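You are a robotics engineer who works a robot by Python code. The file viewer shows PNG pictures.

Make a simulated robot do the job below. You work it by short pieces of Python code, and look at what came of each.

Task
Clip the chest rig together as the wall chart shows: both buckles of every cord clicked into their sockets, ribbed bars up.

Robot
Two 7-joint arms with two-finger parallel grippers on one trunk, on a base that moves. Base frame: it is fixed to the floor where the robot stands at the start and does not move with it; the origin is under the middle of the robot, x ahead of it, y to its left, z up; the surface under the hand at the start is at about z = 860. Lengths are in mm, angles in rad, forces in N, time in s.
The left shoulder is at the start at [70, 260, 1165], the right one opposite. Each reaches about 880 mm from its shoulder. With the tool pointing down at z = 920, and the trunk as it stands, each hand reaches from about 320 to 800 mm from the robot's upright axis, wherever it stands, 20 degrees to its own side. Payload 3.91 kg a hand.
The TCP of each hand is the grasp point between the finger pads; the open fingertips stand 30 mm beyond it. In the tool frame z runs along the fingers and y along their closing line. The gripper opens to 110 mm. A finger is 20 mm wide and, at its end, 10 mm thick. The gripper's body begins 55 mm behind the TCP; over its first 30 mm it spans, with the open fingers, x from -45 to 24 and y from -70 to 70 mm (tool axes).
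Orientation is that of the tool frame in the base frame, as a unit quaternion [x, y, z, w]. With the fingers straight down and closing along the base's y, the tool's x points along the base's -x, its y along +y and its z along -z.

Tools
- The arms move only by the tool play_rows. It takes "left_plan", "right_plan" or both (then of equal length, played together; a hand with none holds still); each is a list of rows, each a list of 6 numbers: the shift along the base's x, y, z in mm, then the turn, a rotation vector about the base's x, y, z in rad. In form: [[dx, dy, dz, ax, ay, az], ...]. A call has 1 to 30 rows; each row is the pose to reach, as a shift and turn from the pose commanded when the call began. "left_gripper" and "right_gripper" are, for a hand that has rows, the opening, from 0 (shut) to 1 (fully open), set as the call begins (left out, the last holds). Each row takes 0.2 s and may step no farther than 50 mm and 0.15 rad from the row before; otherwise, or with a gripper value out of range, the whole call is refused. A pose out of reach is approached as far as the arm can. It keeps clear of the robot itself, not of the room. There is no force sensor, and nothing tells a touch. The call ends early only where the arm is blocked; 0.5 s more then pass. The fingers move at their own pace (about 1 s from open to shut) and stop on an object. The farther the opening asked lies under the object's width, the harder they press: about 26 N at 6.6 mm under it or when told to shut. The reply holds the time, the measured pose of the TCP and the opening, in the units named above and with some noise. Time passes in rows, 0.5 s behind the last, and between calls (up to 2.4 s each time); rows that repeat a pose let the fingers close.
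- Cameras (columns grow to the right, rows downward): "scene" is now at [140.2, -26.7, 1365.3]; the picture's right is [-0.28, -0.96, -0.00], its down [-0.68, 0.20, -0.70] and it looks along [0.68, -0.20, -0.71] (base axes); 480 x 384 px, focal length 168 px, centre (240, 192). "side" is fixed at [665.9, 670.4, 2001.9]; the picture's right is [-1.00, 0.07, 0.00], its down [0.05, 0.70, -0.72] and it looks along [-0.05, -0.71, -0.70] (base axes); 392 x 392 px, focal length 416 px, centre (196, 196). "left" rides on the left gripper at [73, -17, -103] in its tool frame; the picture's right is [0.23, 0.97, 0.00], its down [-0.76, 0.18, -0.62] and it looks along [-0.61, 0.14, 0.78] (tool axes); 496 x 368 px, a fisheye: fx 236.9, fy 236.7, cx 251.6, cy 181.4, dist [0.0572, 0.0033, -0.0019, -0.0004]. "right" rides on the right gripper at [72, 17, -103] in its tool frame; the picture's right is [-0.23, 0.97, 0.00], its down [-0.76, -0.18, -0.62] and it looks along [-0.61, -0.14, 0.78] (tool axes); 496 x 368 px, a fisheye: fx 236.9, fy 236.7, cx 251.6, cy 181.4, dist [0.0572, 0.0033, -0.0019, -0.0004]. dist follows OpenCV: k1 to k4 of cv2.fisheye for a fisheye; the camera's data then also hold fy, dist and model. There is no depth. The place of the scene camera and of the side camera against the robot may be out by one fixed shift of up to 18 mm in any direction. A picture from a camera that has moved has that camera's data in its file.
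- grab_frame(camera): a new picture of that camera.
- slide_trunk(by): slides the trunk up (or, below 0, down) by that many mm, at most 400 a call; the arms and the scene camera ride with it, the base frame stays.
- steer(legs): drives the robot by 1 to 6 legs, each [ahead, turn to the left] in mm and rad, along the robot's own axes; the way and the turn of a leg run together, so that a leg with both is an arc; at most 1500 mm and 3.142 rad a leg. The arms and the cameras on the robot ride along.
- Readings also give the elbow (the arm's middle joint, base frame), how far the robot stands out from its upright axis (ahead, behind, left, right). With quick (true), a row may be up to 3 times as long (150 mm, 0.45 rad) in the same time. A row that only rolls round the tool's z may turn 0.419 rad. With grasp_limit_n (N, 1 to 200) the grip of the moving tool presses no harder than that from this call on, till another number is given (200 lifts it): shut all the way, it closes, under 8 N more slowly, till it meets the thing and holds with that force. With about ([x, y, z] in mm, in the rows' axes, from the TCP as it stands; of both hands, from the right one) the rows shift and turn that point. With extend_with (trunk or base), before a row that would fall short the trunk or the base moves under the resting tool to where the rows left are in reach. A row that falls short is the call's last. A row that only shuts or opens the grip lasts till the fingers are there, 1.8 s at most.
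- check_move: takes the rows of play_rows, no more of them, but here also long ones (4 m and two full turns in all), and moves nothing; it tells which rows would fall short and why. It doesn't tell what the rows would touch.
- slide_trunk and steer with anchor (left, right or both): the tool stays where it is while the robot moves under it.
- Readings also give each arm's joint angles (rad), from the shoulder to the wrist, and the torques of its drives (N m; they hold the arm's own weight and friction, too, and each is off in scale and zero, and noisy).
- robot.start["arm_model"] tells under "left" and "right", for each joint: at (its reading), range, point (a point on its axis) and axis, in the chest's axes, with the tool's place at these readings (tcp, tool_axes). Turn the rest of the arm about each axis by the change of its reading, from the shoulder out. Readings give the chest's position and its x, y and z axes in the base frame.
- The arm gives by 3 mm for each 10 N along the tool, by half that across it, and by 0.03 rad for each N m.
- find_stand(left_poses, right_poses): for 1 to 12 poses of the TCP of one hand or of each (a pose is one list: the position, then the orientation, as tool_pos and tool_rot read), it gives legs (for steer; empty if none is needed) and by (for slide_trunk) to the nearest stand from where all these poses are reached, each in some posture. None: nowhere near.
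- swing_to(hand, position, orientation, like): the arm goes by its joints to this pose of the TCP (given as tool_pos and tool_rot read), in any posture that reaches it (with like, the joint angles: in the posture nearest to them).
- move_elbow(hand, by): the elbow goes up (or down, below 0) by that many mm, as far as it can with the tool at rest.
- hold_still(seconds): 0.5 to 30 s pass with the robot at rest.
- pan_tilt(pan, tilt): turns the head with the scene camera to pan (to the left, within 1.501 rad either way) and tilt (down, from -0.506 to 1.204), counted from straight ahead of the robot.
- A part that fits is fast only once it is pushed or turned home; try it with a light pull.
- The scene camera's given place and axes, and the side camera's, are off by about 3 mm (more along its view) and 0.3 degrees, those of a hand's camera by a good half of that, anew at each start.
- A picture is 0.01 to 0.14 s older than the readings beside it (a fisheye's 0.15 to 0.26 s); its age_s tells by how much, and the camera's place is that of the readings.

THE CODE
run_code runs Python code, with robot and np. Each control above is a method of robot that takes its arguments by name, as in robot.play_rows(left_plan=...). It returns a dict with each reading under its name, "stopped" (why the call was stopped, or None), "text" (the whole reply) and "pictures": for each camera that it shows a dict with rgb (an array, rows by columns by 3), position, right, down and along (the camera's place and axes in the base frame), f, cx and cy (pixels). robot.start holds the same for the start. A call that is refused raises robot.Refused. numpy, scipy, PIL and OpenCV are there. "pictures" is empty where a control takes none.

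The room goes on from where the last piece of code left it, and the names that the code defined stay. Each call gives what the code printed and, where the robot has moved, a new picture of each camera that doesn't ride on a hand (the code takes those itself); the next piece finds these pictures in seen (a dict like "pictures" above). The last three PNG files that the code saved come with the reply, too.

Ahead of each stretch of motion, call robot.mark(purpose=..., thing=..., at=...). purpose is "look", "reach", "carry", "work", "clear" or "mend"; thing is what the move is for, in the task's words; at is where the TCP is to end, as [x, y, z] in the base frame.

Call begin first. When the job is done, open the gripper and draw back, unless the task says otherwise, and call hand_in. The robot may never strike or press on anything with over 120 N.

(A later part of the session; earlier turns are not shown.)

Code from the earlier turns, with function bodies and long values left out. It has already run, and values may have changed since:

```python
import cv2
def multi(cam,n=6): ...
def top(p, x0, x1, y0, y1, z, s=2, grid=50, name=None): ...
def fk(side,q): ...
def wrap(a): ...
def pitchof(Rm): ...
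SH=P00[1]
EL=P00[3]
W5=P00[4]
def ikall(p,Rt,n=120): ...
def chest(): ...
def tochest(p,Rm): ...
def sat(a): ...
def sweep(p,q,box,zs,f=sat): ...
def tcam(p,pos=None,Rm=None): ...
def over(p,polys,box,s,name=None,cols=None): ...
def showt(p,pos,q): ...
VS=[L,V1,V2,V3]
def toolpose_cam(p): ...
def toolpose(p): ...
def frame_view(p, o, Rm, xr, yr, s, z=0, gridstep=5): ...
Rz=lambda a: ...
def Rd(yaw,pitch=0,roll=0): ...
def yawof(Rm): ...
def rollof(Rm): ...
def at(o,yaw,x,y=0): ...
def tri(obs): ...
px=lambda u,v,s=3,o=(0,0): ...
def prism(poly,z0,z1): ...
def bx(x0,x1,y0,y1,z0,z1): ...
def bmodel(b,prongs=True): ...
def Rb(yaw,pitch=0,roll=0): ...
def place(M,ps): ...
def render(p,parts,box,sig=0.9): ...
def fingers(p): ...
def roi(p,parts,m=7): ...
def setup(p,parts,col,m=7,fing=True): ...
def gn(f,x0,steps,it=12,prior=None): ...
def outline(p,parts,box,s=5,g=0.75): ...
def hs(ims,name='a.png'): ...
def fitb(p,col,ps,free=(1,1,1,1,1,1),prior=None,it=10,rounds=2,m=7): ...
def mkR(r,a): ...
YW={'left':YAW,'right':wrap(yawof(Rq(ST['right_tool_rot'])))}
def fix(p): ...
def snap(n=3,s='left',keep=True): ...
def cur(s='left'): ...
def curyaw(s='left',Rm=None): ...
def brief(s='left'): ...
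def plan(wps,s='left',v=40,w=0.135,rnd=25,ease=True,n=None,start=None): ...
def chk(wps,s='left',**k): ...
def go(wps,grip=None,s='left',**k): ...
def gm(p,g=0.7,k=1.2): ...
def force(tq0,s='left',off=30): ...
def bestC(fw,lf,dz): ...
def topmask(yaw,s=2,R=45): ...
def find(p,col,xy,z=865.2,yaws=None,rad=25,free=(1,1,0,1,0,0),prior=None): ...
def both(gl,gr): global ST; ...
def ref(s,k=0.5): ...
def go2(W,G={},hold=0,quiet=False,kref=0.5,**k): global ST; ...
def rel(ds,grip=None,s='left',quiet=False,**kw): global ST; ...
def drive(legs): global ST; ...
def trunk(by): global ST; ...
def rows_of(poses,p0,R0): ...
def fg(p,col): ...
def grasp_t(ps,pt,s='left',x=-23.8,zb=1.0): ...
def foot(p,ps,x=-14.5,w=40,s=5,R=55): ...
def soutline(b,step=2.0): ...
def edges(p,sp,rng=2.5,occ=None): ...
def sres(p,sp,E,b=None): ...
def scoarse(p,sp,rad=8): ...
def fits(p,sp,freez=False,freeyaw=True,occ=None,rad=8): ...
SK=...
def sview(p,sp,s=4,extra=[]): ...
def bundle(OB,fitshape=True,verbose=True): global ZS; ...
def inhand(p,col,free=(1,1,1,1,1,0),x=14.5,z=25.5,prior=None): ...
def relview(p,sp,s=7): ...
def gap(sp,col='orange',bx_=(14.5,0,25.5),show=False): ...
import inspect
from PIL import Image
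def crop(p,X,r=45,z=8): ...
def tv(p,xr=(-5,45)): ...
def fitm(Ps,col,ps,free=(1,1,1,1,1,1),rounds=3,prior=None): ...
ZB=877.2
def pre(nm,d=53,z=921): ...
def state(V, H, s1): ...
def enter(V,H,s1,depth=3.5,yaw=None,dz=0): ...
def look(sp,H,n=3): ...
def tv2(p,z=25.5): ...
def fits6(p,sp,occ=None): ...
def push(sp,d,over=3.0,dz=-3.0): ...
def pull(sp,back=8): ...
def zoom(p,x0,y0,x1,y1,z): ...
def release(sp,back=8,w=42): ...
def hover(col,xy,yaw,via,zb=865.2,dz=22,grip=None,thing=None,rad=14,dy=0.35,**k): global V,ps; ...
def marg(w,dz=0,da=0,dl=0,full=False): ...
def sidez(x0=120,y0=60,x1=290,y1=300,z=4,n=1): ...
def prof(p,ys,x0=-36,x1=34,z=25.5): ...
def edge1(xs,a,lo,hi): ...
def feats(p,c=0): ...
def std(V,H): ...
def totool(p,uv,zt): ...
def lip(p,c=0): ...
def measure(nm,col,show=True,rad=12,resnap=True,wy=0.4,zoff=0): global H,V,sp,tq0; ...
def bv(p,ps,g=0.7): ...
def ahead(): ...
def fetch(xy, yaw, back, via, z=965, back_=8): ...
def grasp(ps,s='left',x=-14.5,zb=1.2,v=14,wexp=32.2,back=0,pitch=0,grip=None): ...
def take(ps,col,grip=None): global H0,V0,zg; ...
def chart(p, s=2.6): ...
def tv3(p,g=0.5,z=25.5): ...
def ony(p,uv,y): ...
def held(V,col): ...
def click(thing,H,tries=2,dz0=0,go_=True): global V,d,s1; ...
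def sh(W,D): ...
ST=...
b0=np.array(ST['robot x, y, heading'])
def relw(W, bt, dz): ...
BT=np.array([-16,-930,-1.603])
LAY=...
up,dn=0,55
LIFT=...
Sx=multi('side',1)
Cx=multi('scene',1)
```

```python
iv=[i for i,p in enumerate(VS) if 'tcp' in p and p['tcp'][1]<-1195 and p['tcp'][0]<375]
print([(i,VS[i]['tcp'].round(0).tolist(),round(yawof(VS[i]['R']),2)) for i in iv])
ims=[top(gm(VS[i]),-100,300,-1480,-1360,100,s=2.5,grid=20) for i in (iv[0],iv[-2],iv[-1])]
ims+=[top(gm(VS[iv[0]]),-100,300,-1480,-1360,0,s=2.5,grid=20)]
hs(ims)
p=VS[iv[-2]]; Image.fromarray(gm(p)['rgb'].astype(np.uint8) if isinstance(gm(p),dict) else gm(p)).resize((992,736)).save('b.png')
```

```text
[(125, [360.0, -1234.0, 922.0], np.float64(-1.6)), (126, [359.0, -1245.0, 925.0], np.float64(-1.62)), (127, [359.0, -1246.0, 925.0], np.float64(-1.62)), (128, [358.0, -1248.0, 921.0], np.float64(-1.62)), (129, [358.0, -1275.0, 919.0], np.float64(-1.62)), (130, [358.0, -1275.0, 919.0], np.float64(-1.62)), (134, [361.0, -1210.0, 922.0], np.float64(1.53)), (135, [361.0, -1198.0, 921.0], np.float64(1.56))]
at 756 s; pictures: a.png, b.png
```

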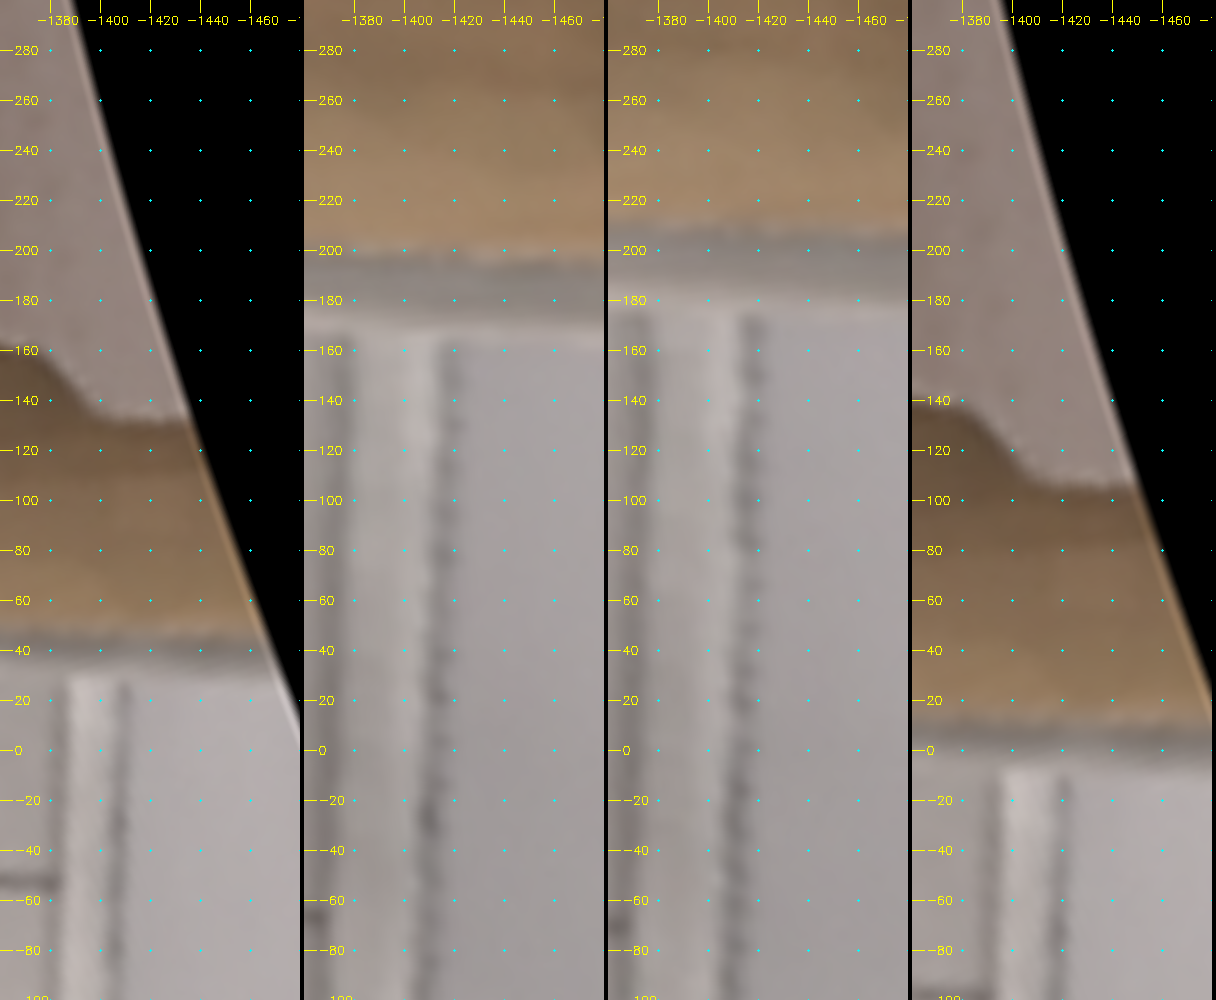

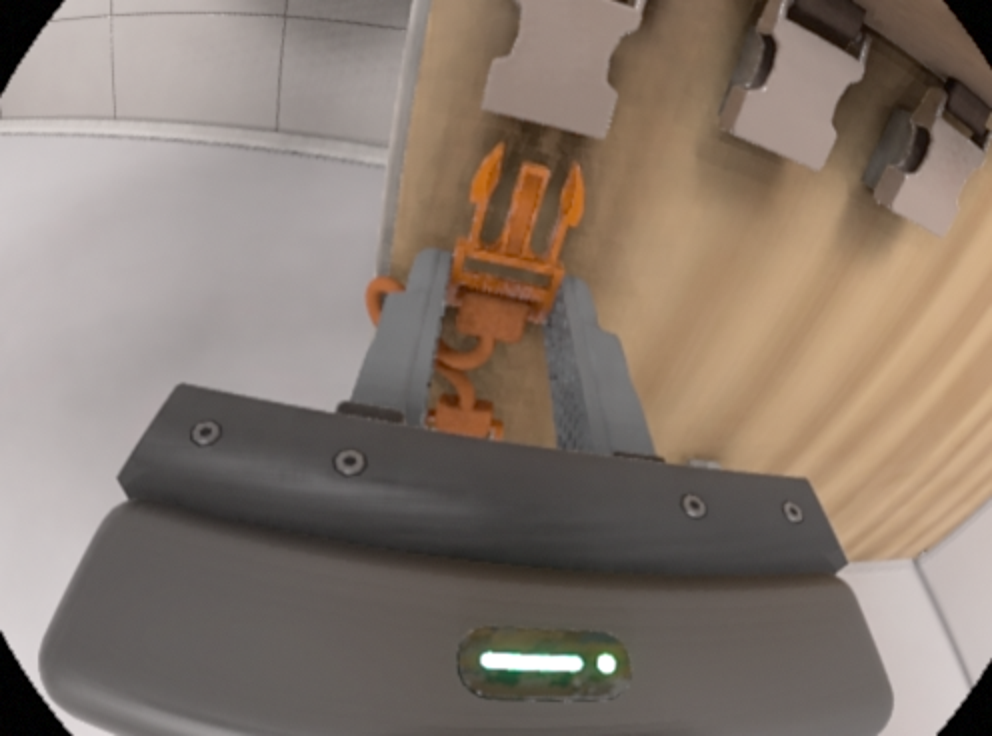

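```python
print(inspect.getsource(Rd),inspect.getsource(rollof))
print((Rd(-3.174,0,0.1)@[0,0,-1]).round(3))
LAY=[(720,-1200,1236,-1.2),(748,-1268,1135,-1.45),(746,-1302,1050,-2.2),(722,-1325,990,-2.75,0,0.03),(680,-1345,950,-3.1,0,0.07),(650,-1350,928,-3.174,0,0.08)]
okp=chk([(w[0],w[1],w[2]+55,*w[3:]) for w in LAY+[(648,-1376,922,-3.174,0,0.08),(601,-1374,920,-3.174,0,0.08)]])
if okp:
    trunk(-55)
    if chk(LAY):
        go(LAY,v=26,rnd=35)
        V=snap(5); V['wood']=True; Vw2=V
        b=np.array(ST['robot x, y, heading'][:2]); print(ST['stands out'],'hand beyond TCP',ST['stands out'][0]-(V['tcp'][:2]-b)@ahead())
        s_,E,e=fits(V,np.r_[592.5,-1376,898.2,3.109],rad=10); print(s_.round(3),e,E[0].sum())
        Image.fromarray(np.clip(V['rgb'],0,255).astype(np.uint8)).resize((992,736),Image.LANCZOS).save('b.png')
        hs([top(gm(V),540,700,-1460,-1380,860,s=5,grid=10),sidez(110,40,220,150,6)])
```

```text
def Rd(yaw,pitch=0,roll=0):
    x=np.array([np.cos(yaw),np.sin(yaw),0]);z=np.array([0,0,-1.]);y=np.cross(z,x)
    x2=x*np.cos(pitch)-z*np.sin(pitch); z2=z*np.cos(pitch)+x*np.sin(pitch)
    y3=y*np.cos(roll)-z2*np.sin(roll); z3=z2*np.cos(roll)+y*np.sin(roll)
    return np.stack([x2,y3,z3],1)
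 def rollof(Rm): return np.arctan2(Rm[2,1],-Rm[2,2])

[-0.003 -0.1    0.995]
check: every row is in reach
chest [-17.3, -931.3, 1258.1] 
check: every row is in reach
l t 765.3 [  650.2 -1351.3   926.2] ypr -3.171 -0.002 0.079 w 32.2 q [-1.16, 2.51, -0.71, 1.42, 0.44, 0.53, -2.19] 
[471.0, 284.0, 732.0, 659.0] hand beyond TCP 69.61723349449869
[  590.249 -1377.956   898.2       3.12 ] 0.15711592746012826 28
at 765 s; pictures: scene, side, b.png, a.png
```

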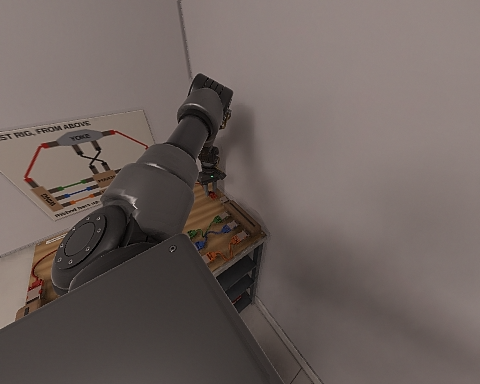

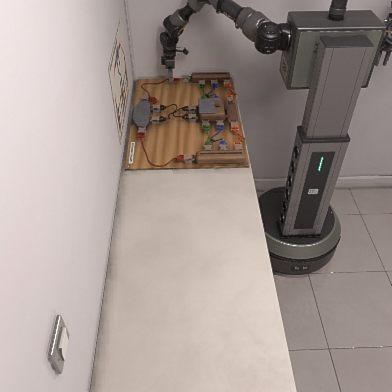

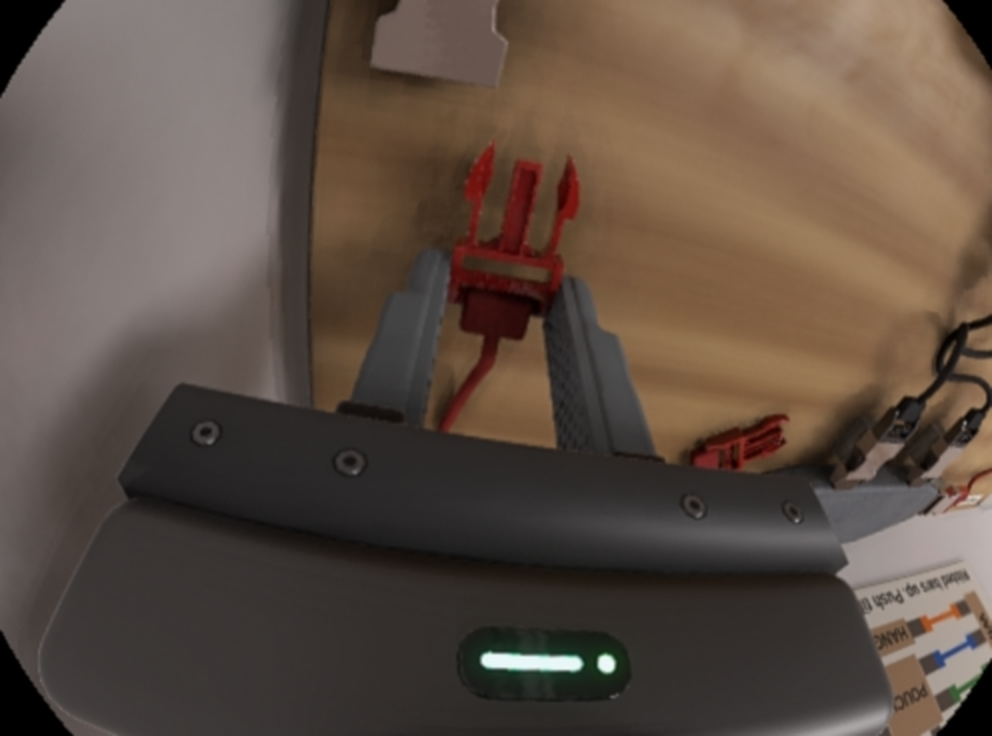

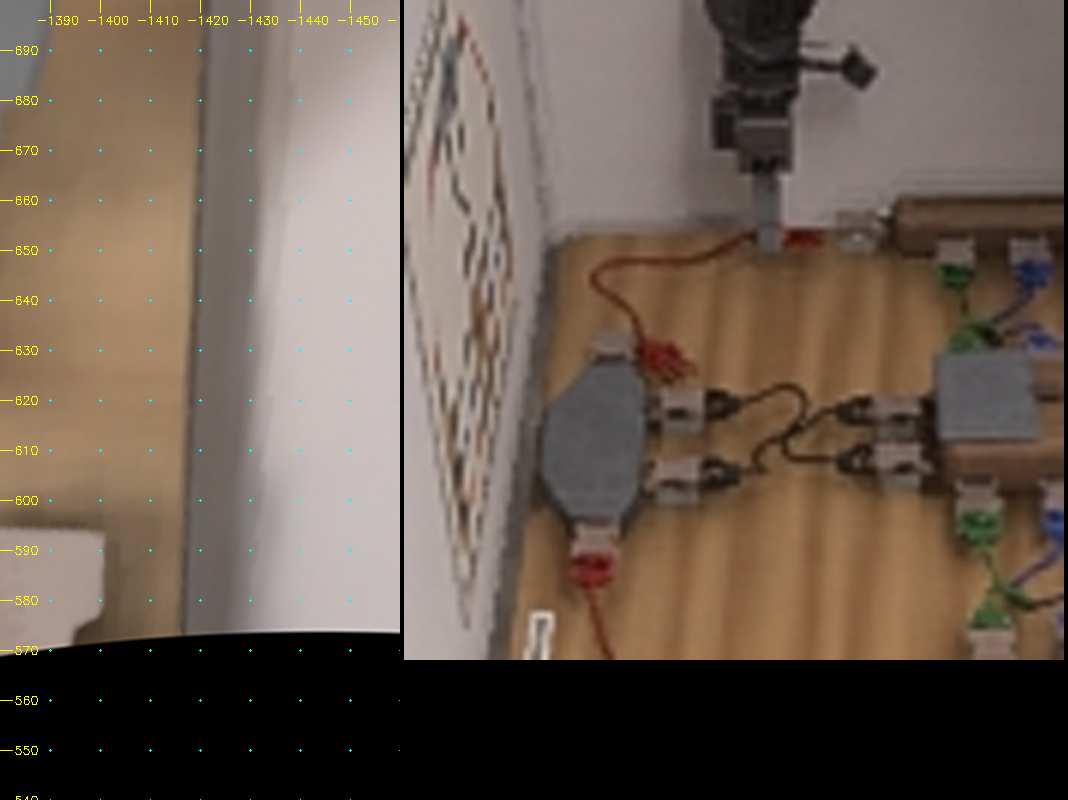

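```python
print(ST['left_elbow'],ST['left_joint angles'])
am=robot.start['arm_model']['left']; print(am)
print(SH,EL,W5)
Cx=multi('scene',6); Sx=multi('side',6)
hs([zoom(Cx,150,50,290,230,5),zoom(Sx,140,0,300,100,6)])
```

```text
[470.8, -1294.0, 1352.6] [-1.159, 2.513, -0.709, 1.415, 0.435, 0.532, -2.192]
{'at': [2.14658, 0.09791, -1.93836, 1.28613, -1.45997, 0.63268, 2.68641], 'range': [[-1.15192, 2.96706], [-0.40143, 2.56563], [-2.56563, 2.56563], [0.03491, 2.51327], [-1.46608, 1.46608], [-2.00713, 2.00713], [-3.00197, 3.00197]], 'point': [[69.8, 188.0, 0.1], [69.8, 260.3, 0.0], [164.5, 271.4, 61.6], [394.1, 268.6, 197.3], [531.6, 79.1, 195.0], [572.7, 99.2, 132.4], [572.7, 99.2, 77.4]], 'axis': [[0.0, -1.0, 0.0002], [-0.5446, 0.0001, 0.8387], [-0.8347, -0.0979, -0.542], [0.4788, 0.3575, -0.8019], [-0.7246, -0.3547, -0.5908], [-0.4396, 0.8982, -0.0001], [0.0006, 0.0004, 1.0]], 'slides': [False, False, False, False, False, False, False], 'tcp': [572.6, 99.1, -57.6], 'tool_axes': [[-1.0, 0.0, 0.0006], [0.0, 1.0, -0.0004], [-0.0006, -0.0004, -1.0]]}
[6.97282520e+01 2.60300026e+02 1.32115864e-01] [ 100.84826465  260.11659089 -378.29236124] [  69.8356745   260.15122435 -610.36995182]
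at 765 s; pictures: a.png
```

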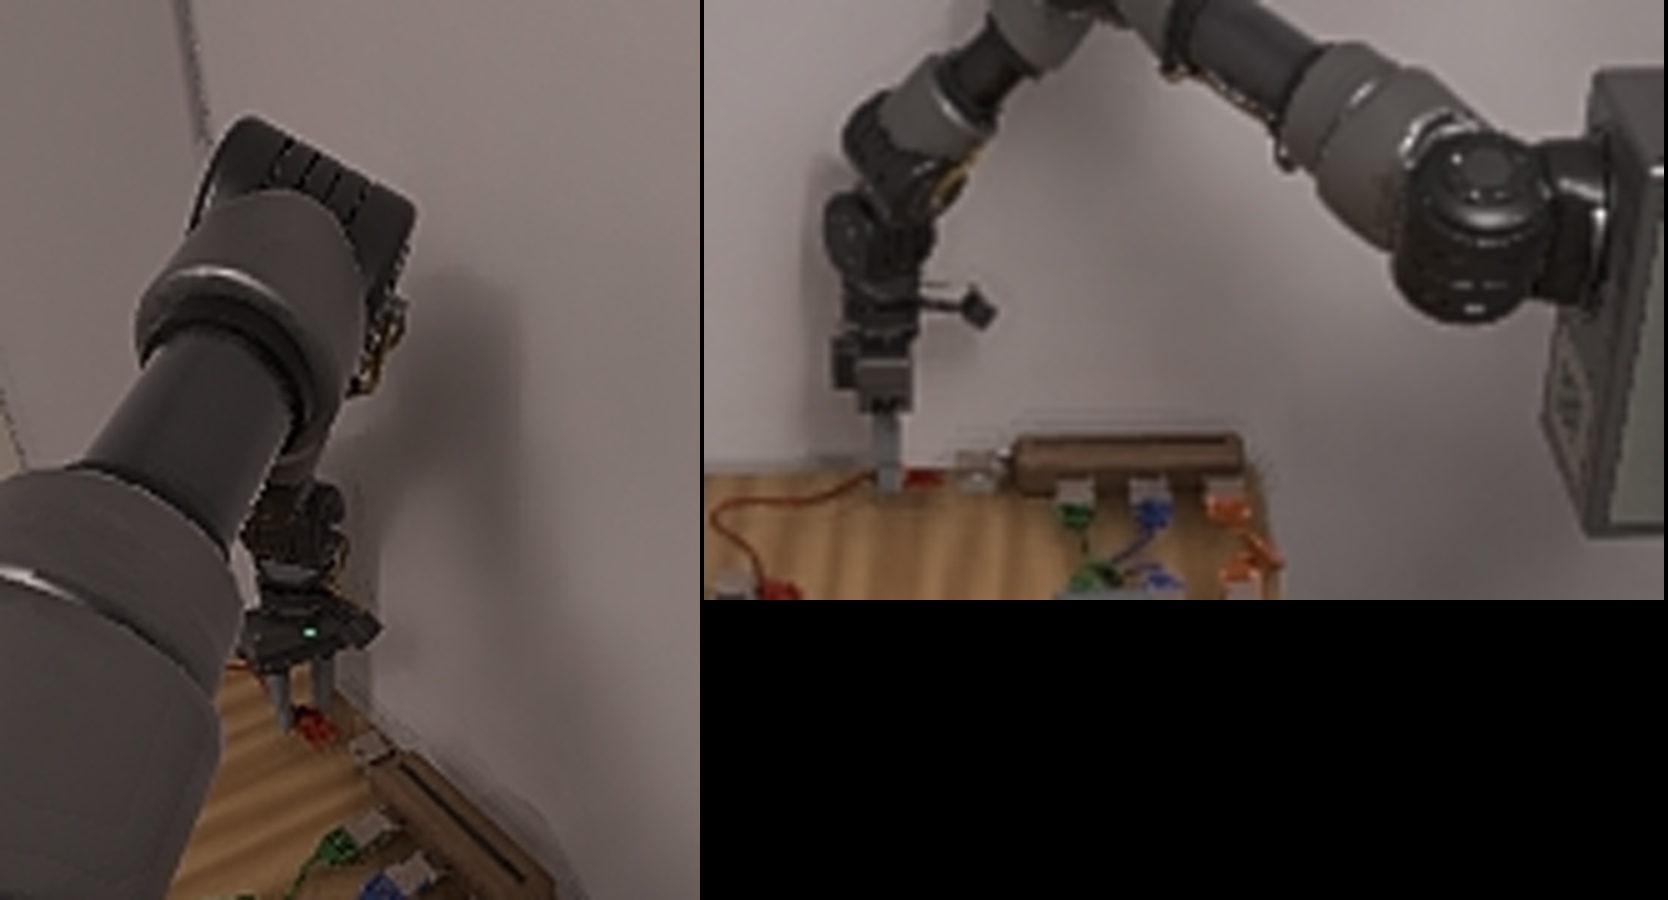

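```python
c,A=chest(); q=np.array(ST['left_joint angles'])
def joints(q,dz=0,da=0):
    t,Rm,pts=fk('left',q); W=(pts+[da,0,dz])@A.T+c; return W,(t+[da,0,dz])@A.T+c,A@Rm
def wd(p): return (np.asarray(p)[...,1]+1430+0.033*(np.asarray(p)[...,0]-650))   # distance to the end wall
Wj,t,Rm=joints(q); print(Wj.round(0),t.round(0),'wall dist',wd(Wj).round(0),wd(t))
for dz in (0,-50,-90):
  for w in [(646,-1377,922,-3.174,0,0.08),(604,-1376,920,-3.174,0,0.08)]:
    p,Rt=tochest(w[:3],Rd(*w[3:])); Q=ikall(p-[0,0,dz],Rt,120); print('dz',dz,w)
    for r in Q[np.argsort(Q[:,7])][::2]:
        Wj,t,_=joints(r[:7],dz); print('   ',r[:7].round(2).tolist(),'sw %.2f'%r[7],'wall el/w5/w6',wd(Wj)[[3,4,5]].round(0),'el z %.0f'%Wj[3,2])
```

```text
l/w5/w6 [249.  37.  37.] el z 1280
    [-0.93, 2.05, 0.35, 1.45, -1.05, 0.37, -2.88] sw -0.89 wall el/w5/w6 [243.  39.  37.] el z 1295
    [-0.89, 2.1, 0.23, 1.48, -0.95, 0.41, -2.83] sw -0.79 wall el/w5/w6 [237.  41.  37.] el z 1309
    [-0.86, 2.15, 0.11, 1.49, -0.84, 0.45, -2.78] sw -0.68 wall el/w5/w6 [229.  44.  37.] el z 1321
    [-0.85, 2.2, 0.01, 1.51, -0.73, 0.48, -2.72] sw -0.58 wall el/w5/w6 [220.  46.  37.] el z 1333
    [-0.84, 2.25, -0.08, 1.53, -0.61, 0.51, -2.66] sw -0.47 wall el/w5/w6 [211.  49.  37.] el z 1342
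    [-0.85, 2.31, -0.17, 1.54, -0.5, 0.53, -2.6] sw -0.37 wall el/w5/w6 [200.  52.  37.] el z 1350
    [-0.86, 2.36, -0.25, 1.55, -0.37, 0.55, -2.54] sw -0.26 wall el/w5/w6 [190.  55.  37.] el z 1357
    [-0.87, 2.41, -0.33, 1.55, -0.25, 0.56, -2.48] sw -0.16 wall el/w5/w6 [178.  57.  37.] el z 1361
    [-0.9, 2.46, -0.41, 1.56, -0.13, 0.57, -2.42] sw -0.05 wall el/w5/w6 [167.  60.  37.] el z 1363
    [-0.93, 2.5, -0.48, 1.56, -0.0, 0.57, -2.36] sw 0.05 wall el/w5/w6 [155.  62.  37.] el z 1363
    [-0.96, 2.55, -0.55, 1.56, 0.12, 0.57, -2.29] sw 0.16 wall el/w5/w6 [143.  63.  37.] el z 1362
    [2.15, 0.55, 2.52, 1.55, 0.24, 0.56, -2.23] sw 0.26 wall el/w5/w6 [132.  65.  37.] el z 1358
    [2.11, 0.51, 2.44, 1.55, 0.37, 0.55, -2.17] sw 0.37 wall el/w5/w6 [121.  66.  37.] el z 1352
    [2.07, 0.48, 2.37, 1.54, 0.49, 0.54, -2.11] sw 0.47 wall el/w5/w6 [110.  66.  37.] el z 1344
    [2.02, 0.44, 2.3, 1.53, 0.61, 0.51, -2.05] sw 0.58 wall el/w5/w6 [100.  66.  37.] el z 1334
    [1.98, 0.41, 2.23, 1.51, 0.72, 0.49, -1.99] sw 0.68 wall el/w5/w6 [90. 65. 37.] el z 1323
    [1.93, 0.39, 2.16, 1.5, 0.83, 0.45, -1.94] sw 0.79 wall el/w5/w6 [82. 63. 37.] el z 1310
    [1.88, 0.36, 2.09, 1.48, 0.94, 0.42, -1.88] sw 0.89 wall el/w5/w6 [74. 61. 37.] el z 1297
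    [1.82, 0.34, 2.01, 1.46, 1.05, 0.37, -1.83] sw 0.99 wall el/w5/w6 [68. 59. 37.] el z 1282
    [1.77, 0.33, 1.94, 1.43, 1.15, 0.33, -1.78] sw 1.10 wall el/w5/w6 [63. 56. 37.] el z 1267
    [1.72, 0.31, 1.87, 1.41, 1.24, 0.27, -1.74] sw 1.20 wall el/w5/w6 [59. 52. 37.] el z 1251
    [1.67, 0.3, 1.79, 1.39, 1.33, 0.21, -1.7] sw 1.31 wall el/w5/w6 [56. 47. 37.] el z 1235
    [1.61, 0.3, 1.71, 1.36, 1.42, 0.15, -1.67] sw 1.41 wall el/w5/w6 [54. 43. 37.] el z 1218
dz -90 (646, -1377, 922, -3.174, 0, 0.08)
    [2.03, 1.2, -2.28, 1.18, -1.46, 0.25, 3.07] sw -1.26 wall el/w5/w6 [256.  30.  38.] el z 1221
    [-1.06, 1.96, 0.77, 1.2, -1.42, 0.29, 3.09] sw -1.20 wall el/w5/w6 [255.  30.  38.] el z 1228
    [2.13, 1.17, -2.46, 1.21, -1.38, 0.32, 3.11] sw -1.15 wall el/w5/w6 [254.  31.  38.] el z 1235
    [2.17, 1.15, -2.54, 1.23, -1.34, 0.36, 3.13] sw -1.10 wall el/w5/w6 [253.  32.  38.] el z 1242
    [-0.94, 2.01, 0.52, 1.24, -1.29, 0.39, -3.13] sw -1.05 wall el/w5/w6 [251.  32.  38.] el z 1249
    [-0.88, 2.05, 0.37, 1.28, -1.2, 0.45, -3.08] sw -0.94 wall el/w5/w6 [248.  34.  38.] el z 1262
    [-0.84, 2.09, 0.24, 1.31, -1.09, 0.5, -3.02] sw -0.84 wall el/w5/w6 [244.  37.  38.] el z 1275
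    [-0.81, 2.14, 0.12, 1.33, -0.98, 0.55, -2.96] sw -0.73 wall el/w5/w6 [238.  40.  38.] el z 1288
    [-0.79, 2.18, 0.01, 1.36, -0.87, 0.6, -2.9] sw -0.63 wall el/w5/w6 [232.  43.  38.] el z 1299
    [-0.78, 2.23, -0.09, 1.38, -0.75, 0.63, -2.83] sw -0.52 wall el/w5/w6 [225.  47.  38.] el z 1309
    [-0.78, 2.28, -0.18, 1.4, -0.62, 0.66, -2.76] sw -0.42 wall el/w5/w6 [217.  50.  38.] el z 1318
    [-0.78, 2.32, -0.27, 1.42, -0.49, 0.68, -2.68] sw -0.31 wall el/w5/w6 [208.  54.  38.] el z 1325
    [-0.8, 2.37, -0.36, 1.43, -0.35, 0.7, -2.61] sw -0.21 wall el/w5/w6 [199.  58.  38.] el z 1331
    [-0.82, 2.41, -0.44, 1.44, -0.22, 0.71, -2.53] sw -0.10 wall el/w5/w6 [189.  62.  38.] el z 1334
    [-0.84, 2.46, -0.51, 1.44, -0.08, 0.72, -2.46] sw 0.00 wall el/w5/w6 [178.  65.  38.] el z 1336
    [-0.88, 2.5, -0.59, 1.44, 0.06, 0.72, -2.38] sw 0.10 wall el/w5/w6 [167.  68.  38.] el z 1335
    [-0.89, 2.51, -0.63, 1.44, 0.13, 0.72, -2.34] sw 0.16 wall el/w5/w6 [162.  70.  38.] el z 1334
    [2.23, 0.61, 2.48, 1.44, 0.2, 0.71, -2.3] sw 0.21 wall el/w5/w6 [156.  71.  38.] el z 1332
    [-0.93, 2.55, -0.7, 1.44, 0.27, 0.71, -2.26] sw 0.26 wall el/w5/w6 [151.  72.  38.] el z 1330
    [2.19, 0.58, 2.41, 1.43, 0.34, 0.7, -2.23] sw 0.31 wall el/w5/w6 [145.  73.  38.] el z 1327
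    [2.15, 0.55, 2.34, 1.42, 0.47, 0.69, -2.15] sw 0.42 wall el/w5/w6 [135.  74.  38.] el z 1321
    [2.11, 0.52, 2.26, 1.4, 0.6, 0.66, -2.08] sw 0.52 wall el/w5/w6 [125.  75.  38.] el z 1312
    [2.06, 0.5, 2.19, 1.39, 0.73, 0.64, -2.01] sw 0.63 wall el/w5/w6 [115.  74.  38.] el z 1302
    [2.01, 0.48, 2.12, 1.36, 0.85, 0.6, -1.94] sw 0.73 wall el/w5/w6 [107.  73.  38.] el z 1291
    [1.96, 0.46, 2.05, 1.34, 0.97, 0.56, -1.87] sw 0.84 wall el/w5/w6 [99. 72. 38.] el z 1278
    [1.91, 0.45, 1.98, 1.31, 1.08, 0.51, -1.81] sw 0.94 wall el/w5/w6 [92. 69. 38.] el z 1265
    [1.86, 0.43, 1.91, 1.28, 1.18, 0.46, -1.75] sw 1.05 wall el/w5/w6 [87. 66. 38.] el z 1251
    [1.81, 0.43, 1.84, 1.25, 1.28, 0.4, -1.7] sw 1.15 wall el/w5/w6 [82. 62. 38.] el z 1237
    [1.75, 0.42, 1.76, 1.22, 1.37, 0.33, -1.65] sw 1.26 wall el/w5/w6 [79. 57. 38.] el z 1223
    [1.71, 0.42, 1.69, 1.18, 1.45, 0.26, -1.61] sw 1.36 wall el/w5/w6 [77. 51. 38.] el z 1209
dz -90 (604, -1376, 920, -3.174, 0, 0.08)
    [2.11, 1.21, -2.34, 1.39, -1.43, 0.24, -3.02] sw -1.26 wall el/w5/w6 [263.  33.  37.] el z 1228
    [-0.98, 1.95, 0.71, 1.41, -1.38, 0.27, -3.01] sw -1.20 wall el/w5/w6 [262.  34.  37.] el z 1236
    [2.2, 1.17, -2.52, 1.42, -1.34, 0.3, -2.99] sw -1.15 wall el/w5/w6 [261.  35.  37.] el z 1245
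    [-0.9, 1.99, 0.54, 1.43, -1.29, 0.32, -2.97] sw -1.10 wall el/w5/w6 [259.  36.  37.] el z 1252
    [-0.83, 2.04, 0.39, 1.46, -1.19, 0.38, -2.93] sw -0.99 wall el/w5/w6 [255.  38.  37.] el z 1268
    [-0.79, 2.09, 0.26, 1.48, -1.09, 0.43, -2.88] sw -0.89 wall el/w5/w6 [250.  40.  37.] el z 1283
    [-0.76, 2.14, 0.14, 1.5, -0.98, 0.47, -2.83] sw -0.79 wall el/w5/w6 [244.  42.  37.] el z 1297
    [-0.74, 2.19, 0.04, 1.52, -0.87, 0.51, -2.78] sw -0.68 wall el/w5/w6 [237.  45.  37.] el z 1309
    [-0.73, 2.24, -0.06, 1.54, -0.76, 0.54, -2.73] sw -0.58 wall el/w5/w6 [229.  48.  37.] el z 1321
    [-0.73, 2.29, -0.15, 1.55, -0.64, 0.57, -2.67] sw -0.47 wall el/w5/w6 [220.  51.  37.] el z 1331
    [-0.74, 2.35, -0.23, 1.56, -0.51, 0.59, -2.61] sw -0.37 wall el/w5/w6 [210.  54.  37.] el z 1339
    [-0.76, 2.4, -0.31, 1.57, -0.39, 0.61, -2.55] sw -0.26 wall el/w5/w6 [200.  57.  37.] el z 1346
    [-0.78, 2.45, -0.39, 1.58, -0.26, 0.62, -2.49] sw -0.16 wall el/w5/w6 [189.  60.  37.] el z 1350
    [-0.8, 2.5, -0.47, 1.59, -0.13, 0.63, -2.42] sw -0.05 wall el/w5/w6 [177.  62.  37.] el z 1352
    [-0.83, 2.54, -0.54, 1.59, -0.0, 0.63, -2.36] sw 0.05 wall el/w5/w6 [165.  64.  37.] el z 1352
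    [2.28, 0.56, 2.53, 1.59, 0.12, 0.63, -2.3] sw 0.16 wall el/w5/w6 [153.  66.  37.] el z 1351
    [2.24, 0.52, 2.46, 1.58, 0.25, 0.62, -2.24] sw 0.26 wall el/w5/w6 [141.  68.  37.] el z 1346
    [2.2, 0.48, 2.39, 1.57, 0.38, 0.61, -2.17] sw 0.37 wall el/w5/w6 [130.  69.  37.] el z 1340
    [2.15, 0.44, 2.32, 1.56, 0.5, 0.59, -2.11] sw 0.47 wall el/w5/w6 [118.  69.  37.] el z 1332
    [2.1, 0.41, 2.25, 1.55, 0.63, 0.57, -2.05] sw 0.58 wall el/w5/w6 [107.  69.  37.] el z 1323
    [2.06, 0.38, 2.17, 1.54, 0.75, 0.54, -2.0] sw 0.68 wall el/w5/w6 [97. 69. 37.] el z 1311
    [2.0, 0.36, 2.1, 1.52, 0.86, 0.51, -1.94] sw 0.79 wall el/w5/w6 [88. 67. 37.] el z 1298
    [1.95, 0.34, 2.03, 1.5, 0.98, 0.47, -1.89] sw 0.89 wall el/w5/w6 [80. 65. 37.] el z 1285
    [1.9, 0.32, 1.96, 1.48, 1.08, 0.43, -1.84] sw 0.99 wall el/w5/w6 [72. 63. 37.] el z 1270
    [1.85, 0.31, 1.88, 1.46, 1.19, 0.38, -1.79] sw 1.10 wall el/w5/w6 [66. 60. 37.] el z 1254
    [1.79, 0.3, 1.81, 1.43, 1.28, 0.33, -1.75] sw 1.20 wall el/w5/w6 [61. 56. 37.] el z 1238
    [1.74, 0.29, 1.73, 1.41, 1.38, 0.27, -1.71] sw 1.31 wall el/w5/w6 [58. 52. 37.] el z 1221
    [1.68, 0.29, 1.66, 1.38, 1.47, 0.21, -1.68] sw 1.41 wall el/w5/w6 [55. 47. 37.] el z 1205
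at 765 s; pictures: none, as the robot has not moved
```

```python
SK['Rr_s']=(590.5,-1378,3.112)
rt=np.array([0.0324,0.9995]); a0=-3.174
B=np.array([660,-1342.]); PHI=-0.11
Wset=[(B[0]-3,B[1]-3,915,a0,0,0.01),(*B,903.3,a0,0,0)]
Wrol=[(*(B+rt*3.0),905.3,a0,0,PHI)]
Wins=[(650,-1355,922,a0,0,PHI),(645,-1376.5,924.3,a0,0,PHI-0.01),(599,-1375,922,a0,0,PHI-0.01)]
chk(Wset+Wrol+Wins)
print((Rd(a0,0,PHI)@[0,0,-1]).round(3))
Sx=multi('side',8)
hs([top(Sx,620,860,-1440,-1080,877,s=3,grid=20)])
```

```text
check: every row is in reach
[0.004 0.11  0.994]
at 765 s; pictures: scene, side, a.png
```

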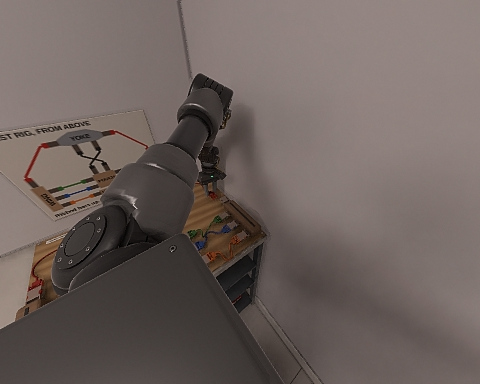

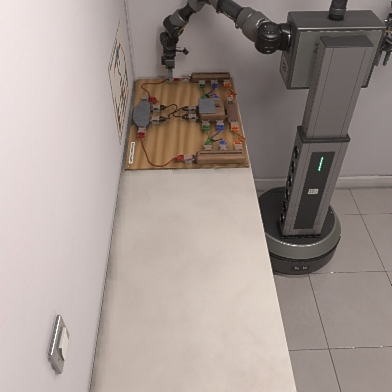

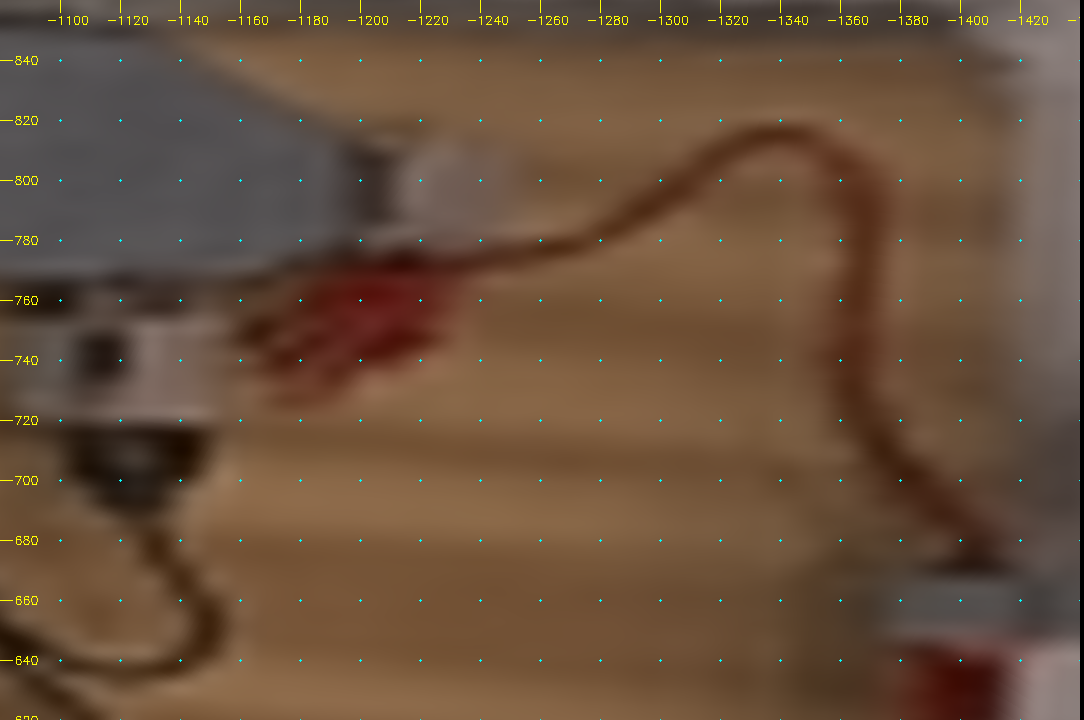

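```python
robot.mark(purpose='carry',thing='red cord buckle, set down to grip it with the hand leaned off the wall',at=[B[0],B[1],903.3])
go(Wset,v=14,rnd=4,kref=1.0)
Va=snap(4); Va['wood']=True
print(ST['stands out'],'hand beyond TCP, upright',ST['stands out'][0]-(Va['tcp'][:2]-np.array(ST['robot x, y, heading'][:2]))@ahead())
robot.mark(purpose='reach',thing='red cord buckle',at=list(Wrol[0][:3]))
rel([(0,0,0)],grip=37.5,quiet=True)
V=snap(3); V['wood']=True
ps=find(V,'red',at(V['tcp'],a0,14.4),z=ZB,yaws=(2.95,3.3),rad=6)
g=at(ps,ps[3],-14.5); yb=YW['left']+wrap(ps[3]-YW['left']); rr=np.array([np.sin(yb),-np.cos(yb)]); print(g,V['tcp'],yb,rr)
if np.linalg.norm(g-V['tcp'][:2])<4:
    go([(*(g+rr*1.5),904.9,yb,0,PHI/2),(*(g+rr*3.0),905.4,yb,0,PHI)],w=0.05,rnd=1,kref=1.0)
    V=snap(4); V['wood']=True
    print(ST['stands out'],'hand beyond TCP, leaned',ST['stands out'][0]-(V['tcp'][:2]-np.array(ST['robot x, y, heading'][:2]))@ahead())
    ps=find(V,'red',ps[:2],z=ZB,yaws=(2.95,3.3),rad=5); print('pad centre in tool',(V['R'].T@(np.r_[at(ps,ps[3],-14.5),877.9]-V['tcp'])).round(1))
hs([cv2.resize(np.clip(V['rgb'],0,255).astype(np.uint8),None,fx=1.5,fy=1.5,interpolation=cv2.INTER_CUBIC),tv2(V)])
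```

```text
l t 766.6 [  660.3 -1340.6   904.2] ypr -3.174 -0.000 -0.001 w 32.2 q [-1.13, 2.4, -0.61, 1.43, 0.33, 0.46, -2.32] 
[446.0, 284.0, 744.0, 659.0] hand beyond TCP, upright 55.65207433945449
fit [644.895, -1341.227, 877.2, 3.133, 0.0, 0.0] err 0.036
[  659.39415391 -1341.35814221] [  660.19409477 -1340.97289834   903.9575876 ] -3.150625871085744 [0.00903309 0.9999592 ]
l t 768.6 [  658.4 -1338.8   905.1] ypr -3.153 0.003 -0.110 w 37.4 q [-1.02, 2.3, -0.55, 1.5, 0.22, 0.36, -2.43] 
[437.0, 284.0, 742.0, 659.0] hand beyond TCP, leaned 48.36071809459037
fit [644.215, -1342.048, 877.2, 3.136, 0.0, 0.0] err 0.039
pad centre in tool [-0.5 -0.3 27.4]
at 769 s; pictures: scene, side, a.png
```

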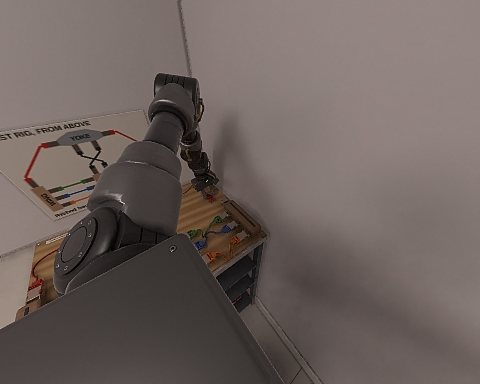

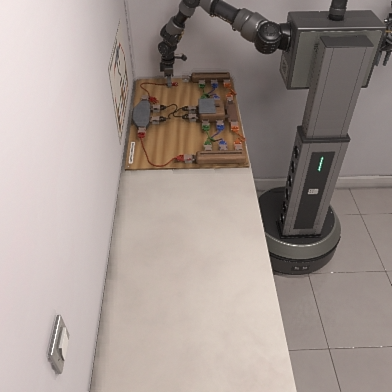

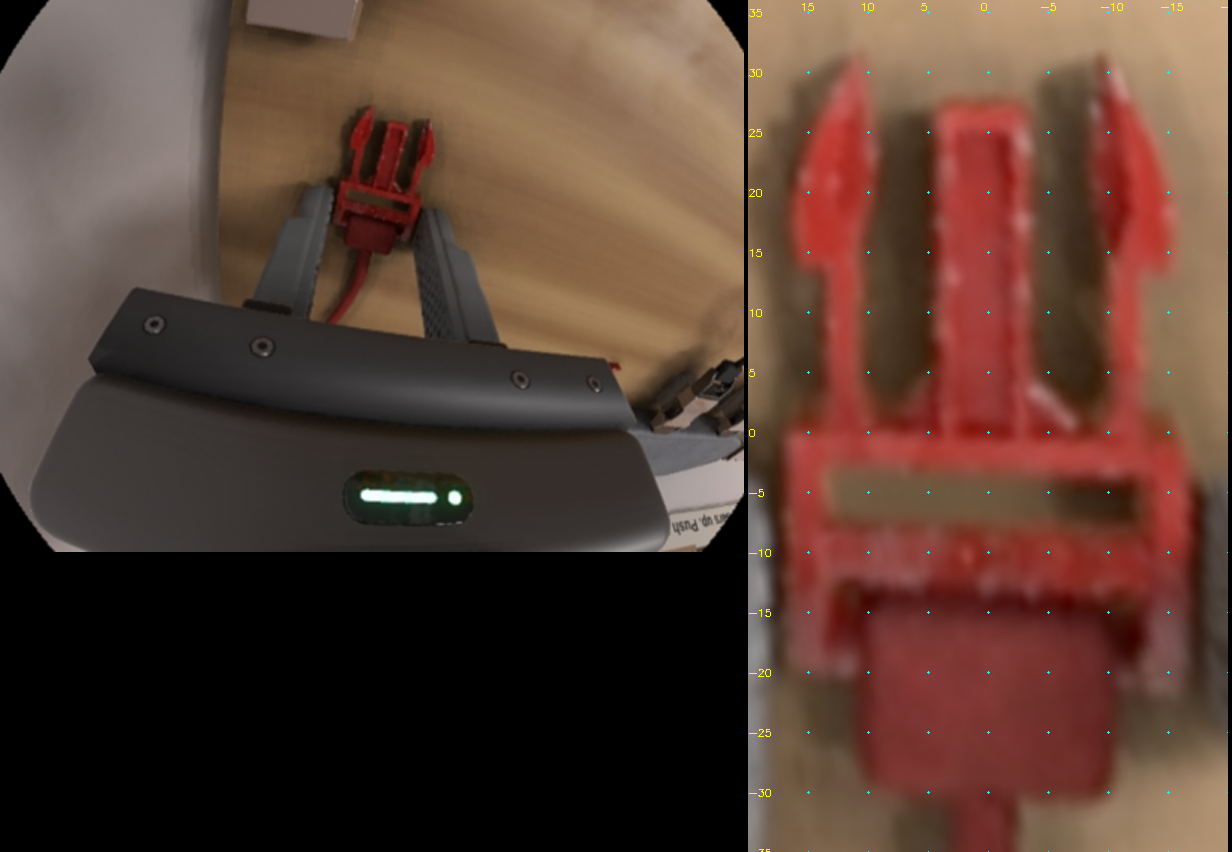

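```python
Vb0=V
rel([(0,0,0)],grip=0,grasp_limit_n=18)
V=snap(5); V['wood']=True; Vb1=V
print(V['w'],ST['left_grip_width'])
for p in (Vb0,Vb1):
    q,e,_=fitb(p,'red',[ps],rounds=3); print(q.round(3),e)
hs([tv2(Vb0),tv2(Vb1)])
```

```text
l t 769.6 [  659.  -1337.    905.4] ypr -3.153 0.002 -0.108 w 32.4 q [-1.02, 2.3, -0.55, 1.5, 0.22, 0.36, -2.43] 
32.4 32.4
[[ 6.436870e+02 -1.342051e+03  8.784180e+02  3.136000e+00  4.000000e-03
  -5.000000e-03]] 0.037735593
[[ 6.443820e+02 -1.340008e+03  8.773960e+02  3.137000e+00 -1.100000e-02
   2.000000e-03]] 0.038682964
at 770 s; pictures: scene, side, a.png
```

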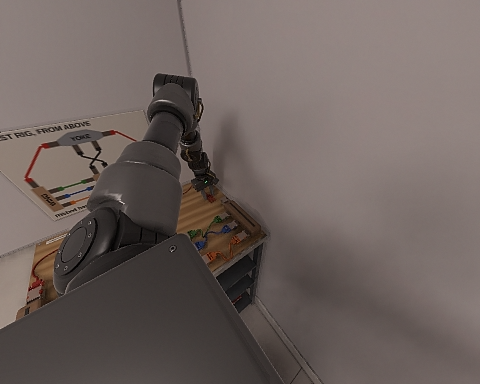

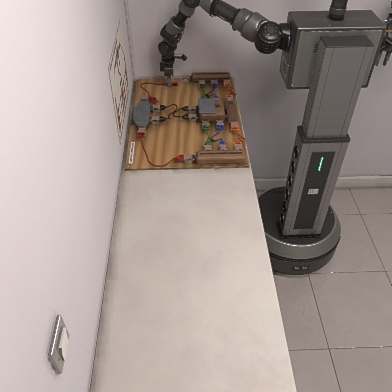

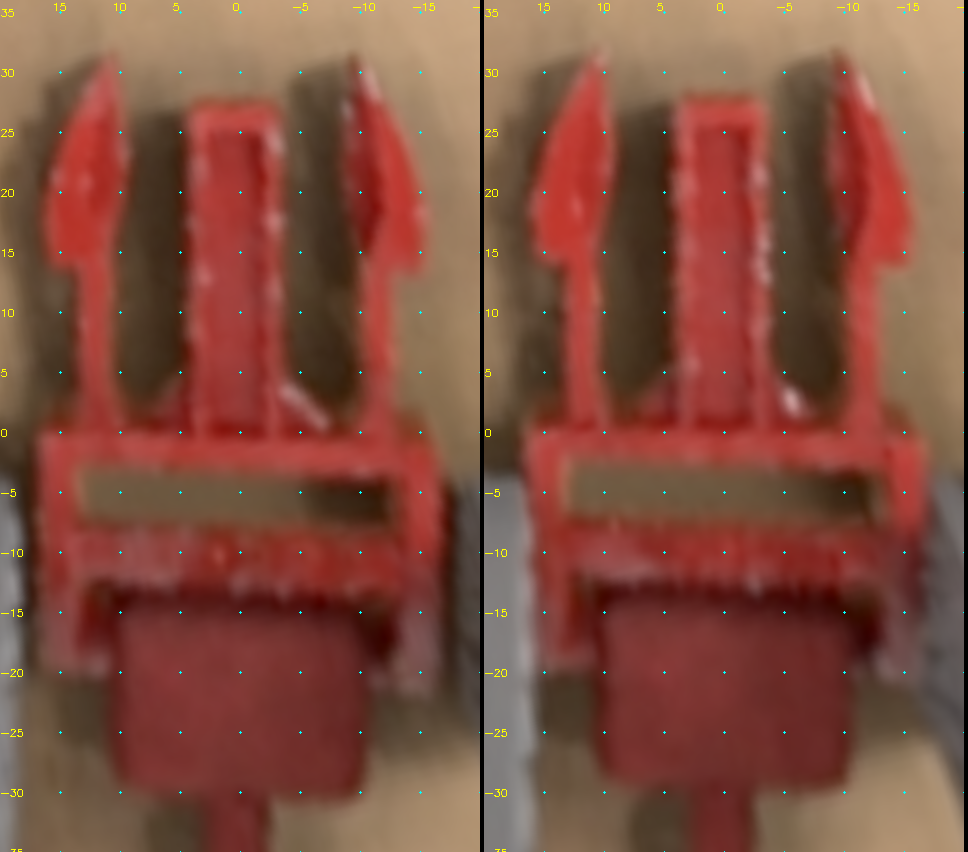

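```python
def virt(V):
    U=dict(V); U['tcp']=V['tcp']+V['R']@[0,0,27.4]+[0,0,25.4]; U['R']=Rd(yawof(V['R']),pitchof(V['R']),0); return U
def skew(p):
    r=[]
    for c_ in (8,-8):
        xs,a=prof(p,c_+np.arange(-3,3.1,0.5)); r.append(edge1(xs,a,-6,-1.2))
    return np.round(r,2)
print('skew in tool plane',skew(Vb0),skew(Vb1),'level frame',skew(virt(Vb0)),skew(virt(Vb1)),feats(virt(Vb1)))
robot.mark(purpose='carry',thing='red cord buckle',at=[646,-1374,924.3])
W=[(657,-1343,919,-3.16,0,PHI),(650,-1364,925,-3.171,0,PHI),(646,-1373.5,924.3,-3.171,0,PHI)]
if chk(W+[(645,-1376.5,924.3,-3.171,0,PHI),(599,-1375,922,-3.171,0,PHI)]):
    go(W,v=14,rnd=8)
    Vr=snap(5); Vr['wood']=True; V=virt(Vr)
    print(ST['stands out'],'hand beyond TCP',ST['stands out'][0]-(Vr['tcp'][:2]-np.array(ST['robot x, y, heading'][:2]))@ahead(),'w',Vr['w'])
    ok=measure('Rr_s','red',resnap=False,zoff=0.6); print(ok,'skew level frame',skew(V))
    hs([tv2(virt(Vb1)),tv2(V),top(gm(Vr),560,680,-1450,-1390,860,s=6,grid=10)])
```

```text
skew in tool plane [-2.8 -3.6] [-2.4 -2.9] level frame [-1.5 -4.2] [-1.3 -3.5] [ 27.8  -3.6 -31.2  31.4  27.6]
check: every row is in reach
l t 771.1 [  645.7 -1373.2   923.7] ypr -3.171 0.005 -0.110 w 32.4 q [-0.97, 2.3, -0.43, 1.48, 0.06, 0.42, -2.47] 
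[473.0, 284.0, 731.0, 659.0] hand beyond TCP 49.612648283878514 w 32.4
  held o [14.04 -0.06 26.85] tip [42.04 -0.2  27.06] dyaw 0.005 pitch -0.007 err 0.037
  feats [ 27.1  -3.7 -31.2  30.8  27.5]
 socket [  590.184 -1377.45    897.086     3.102] free z 896.6 e 0.18 n 37 tcp [  645.5 -1376.2   921.8] cmd [  646.  -1373.5   924.3] goal 922.8 tip [-12.3  -2.7   0.4]
True skew level frame [-4.  -3.4]
at 771 s; pictures: scene, side, b.png, a.png
```

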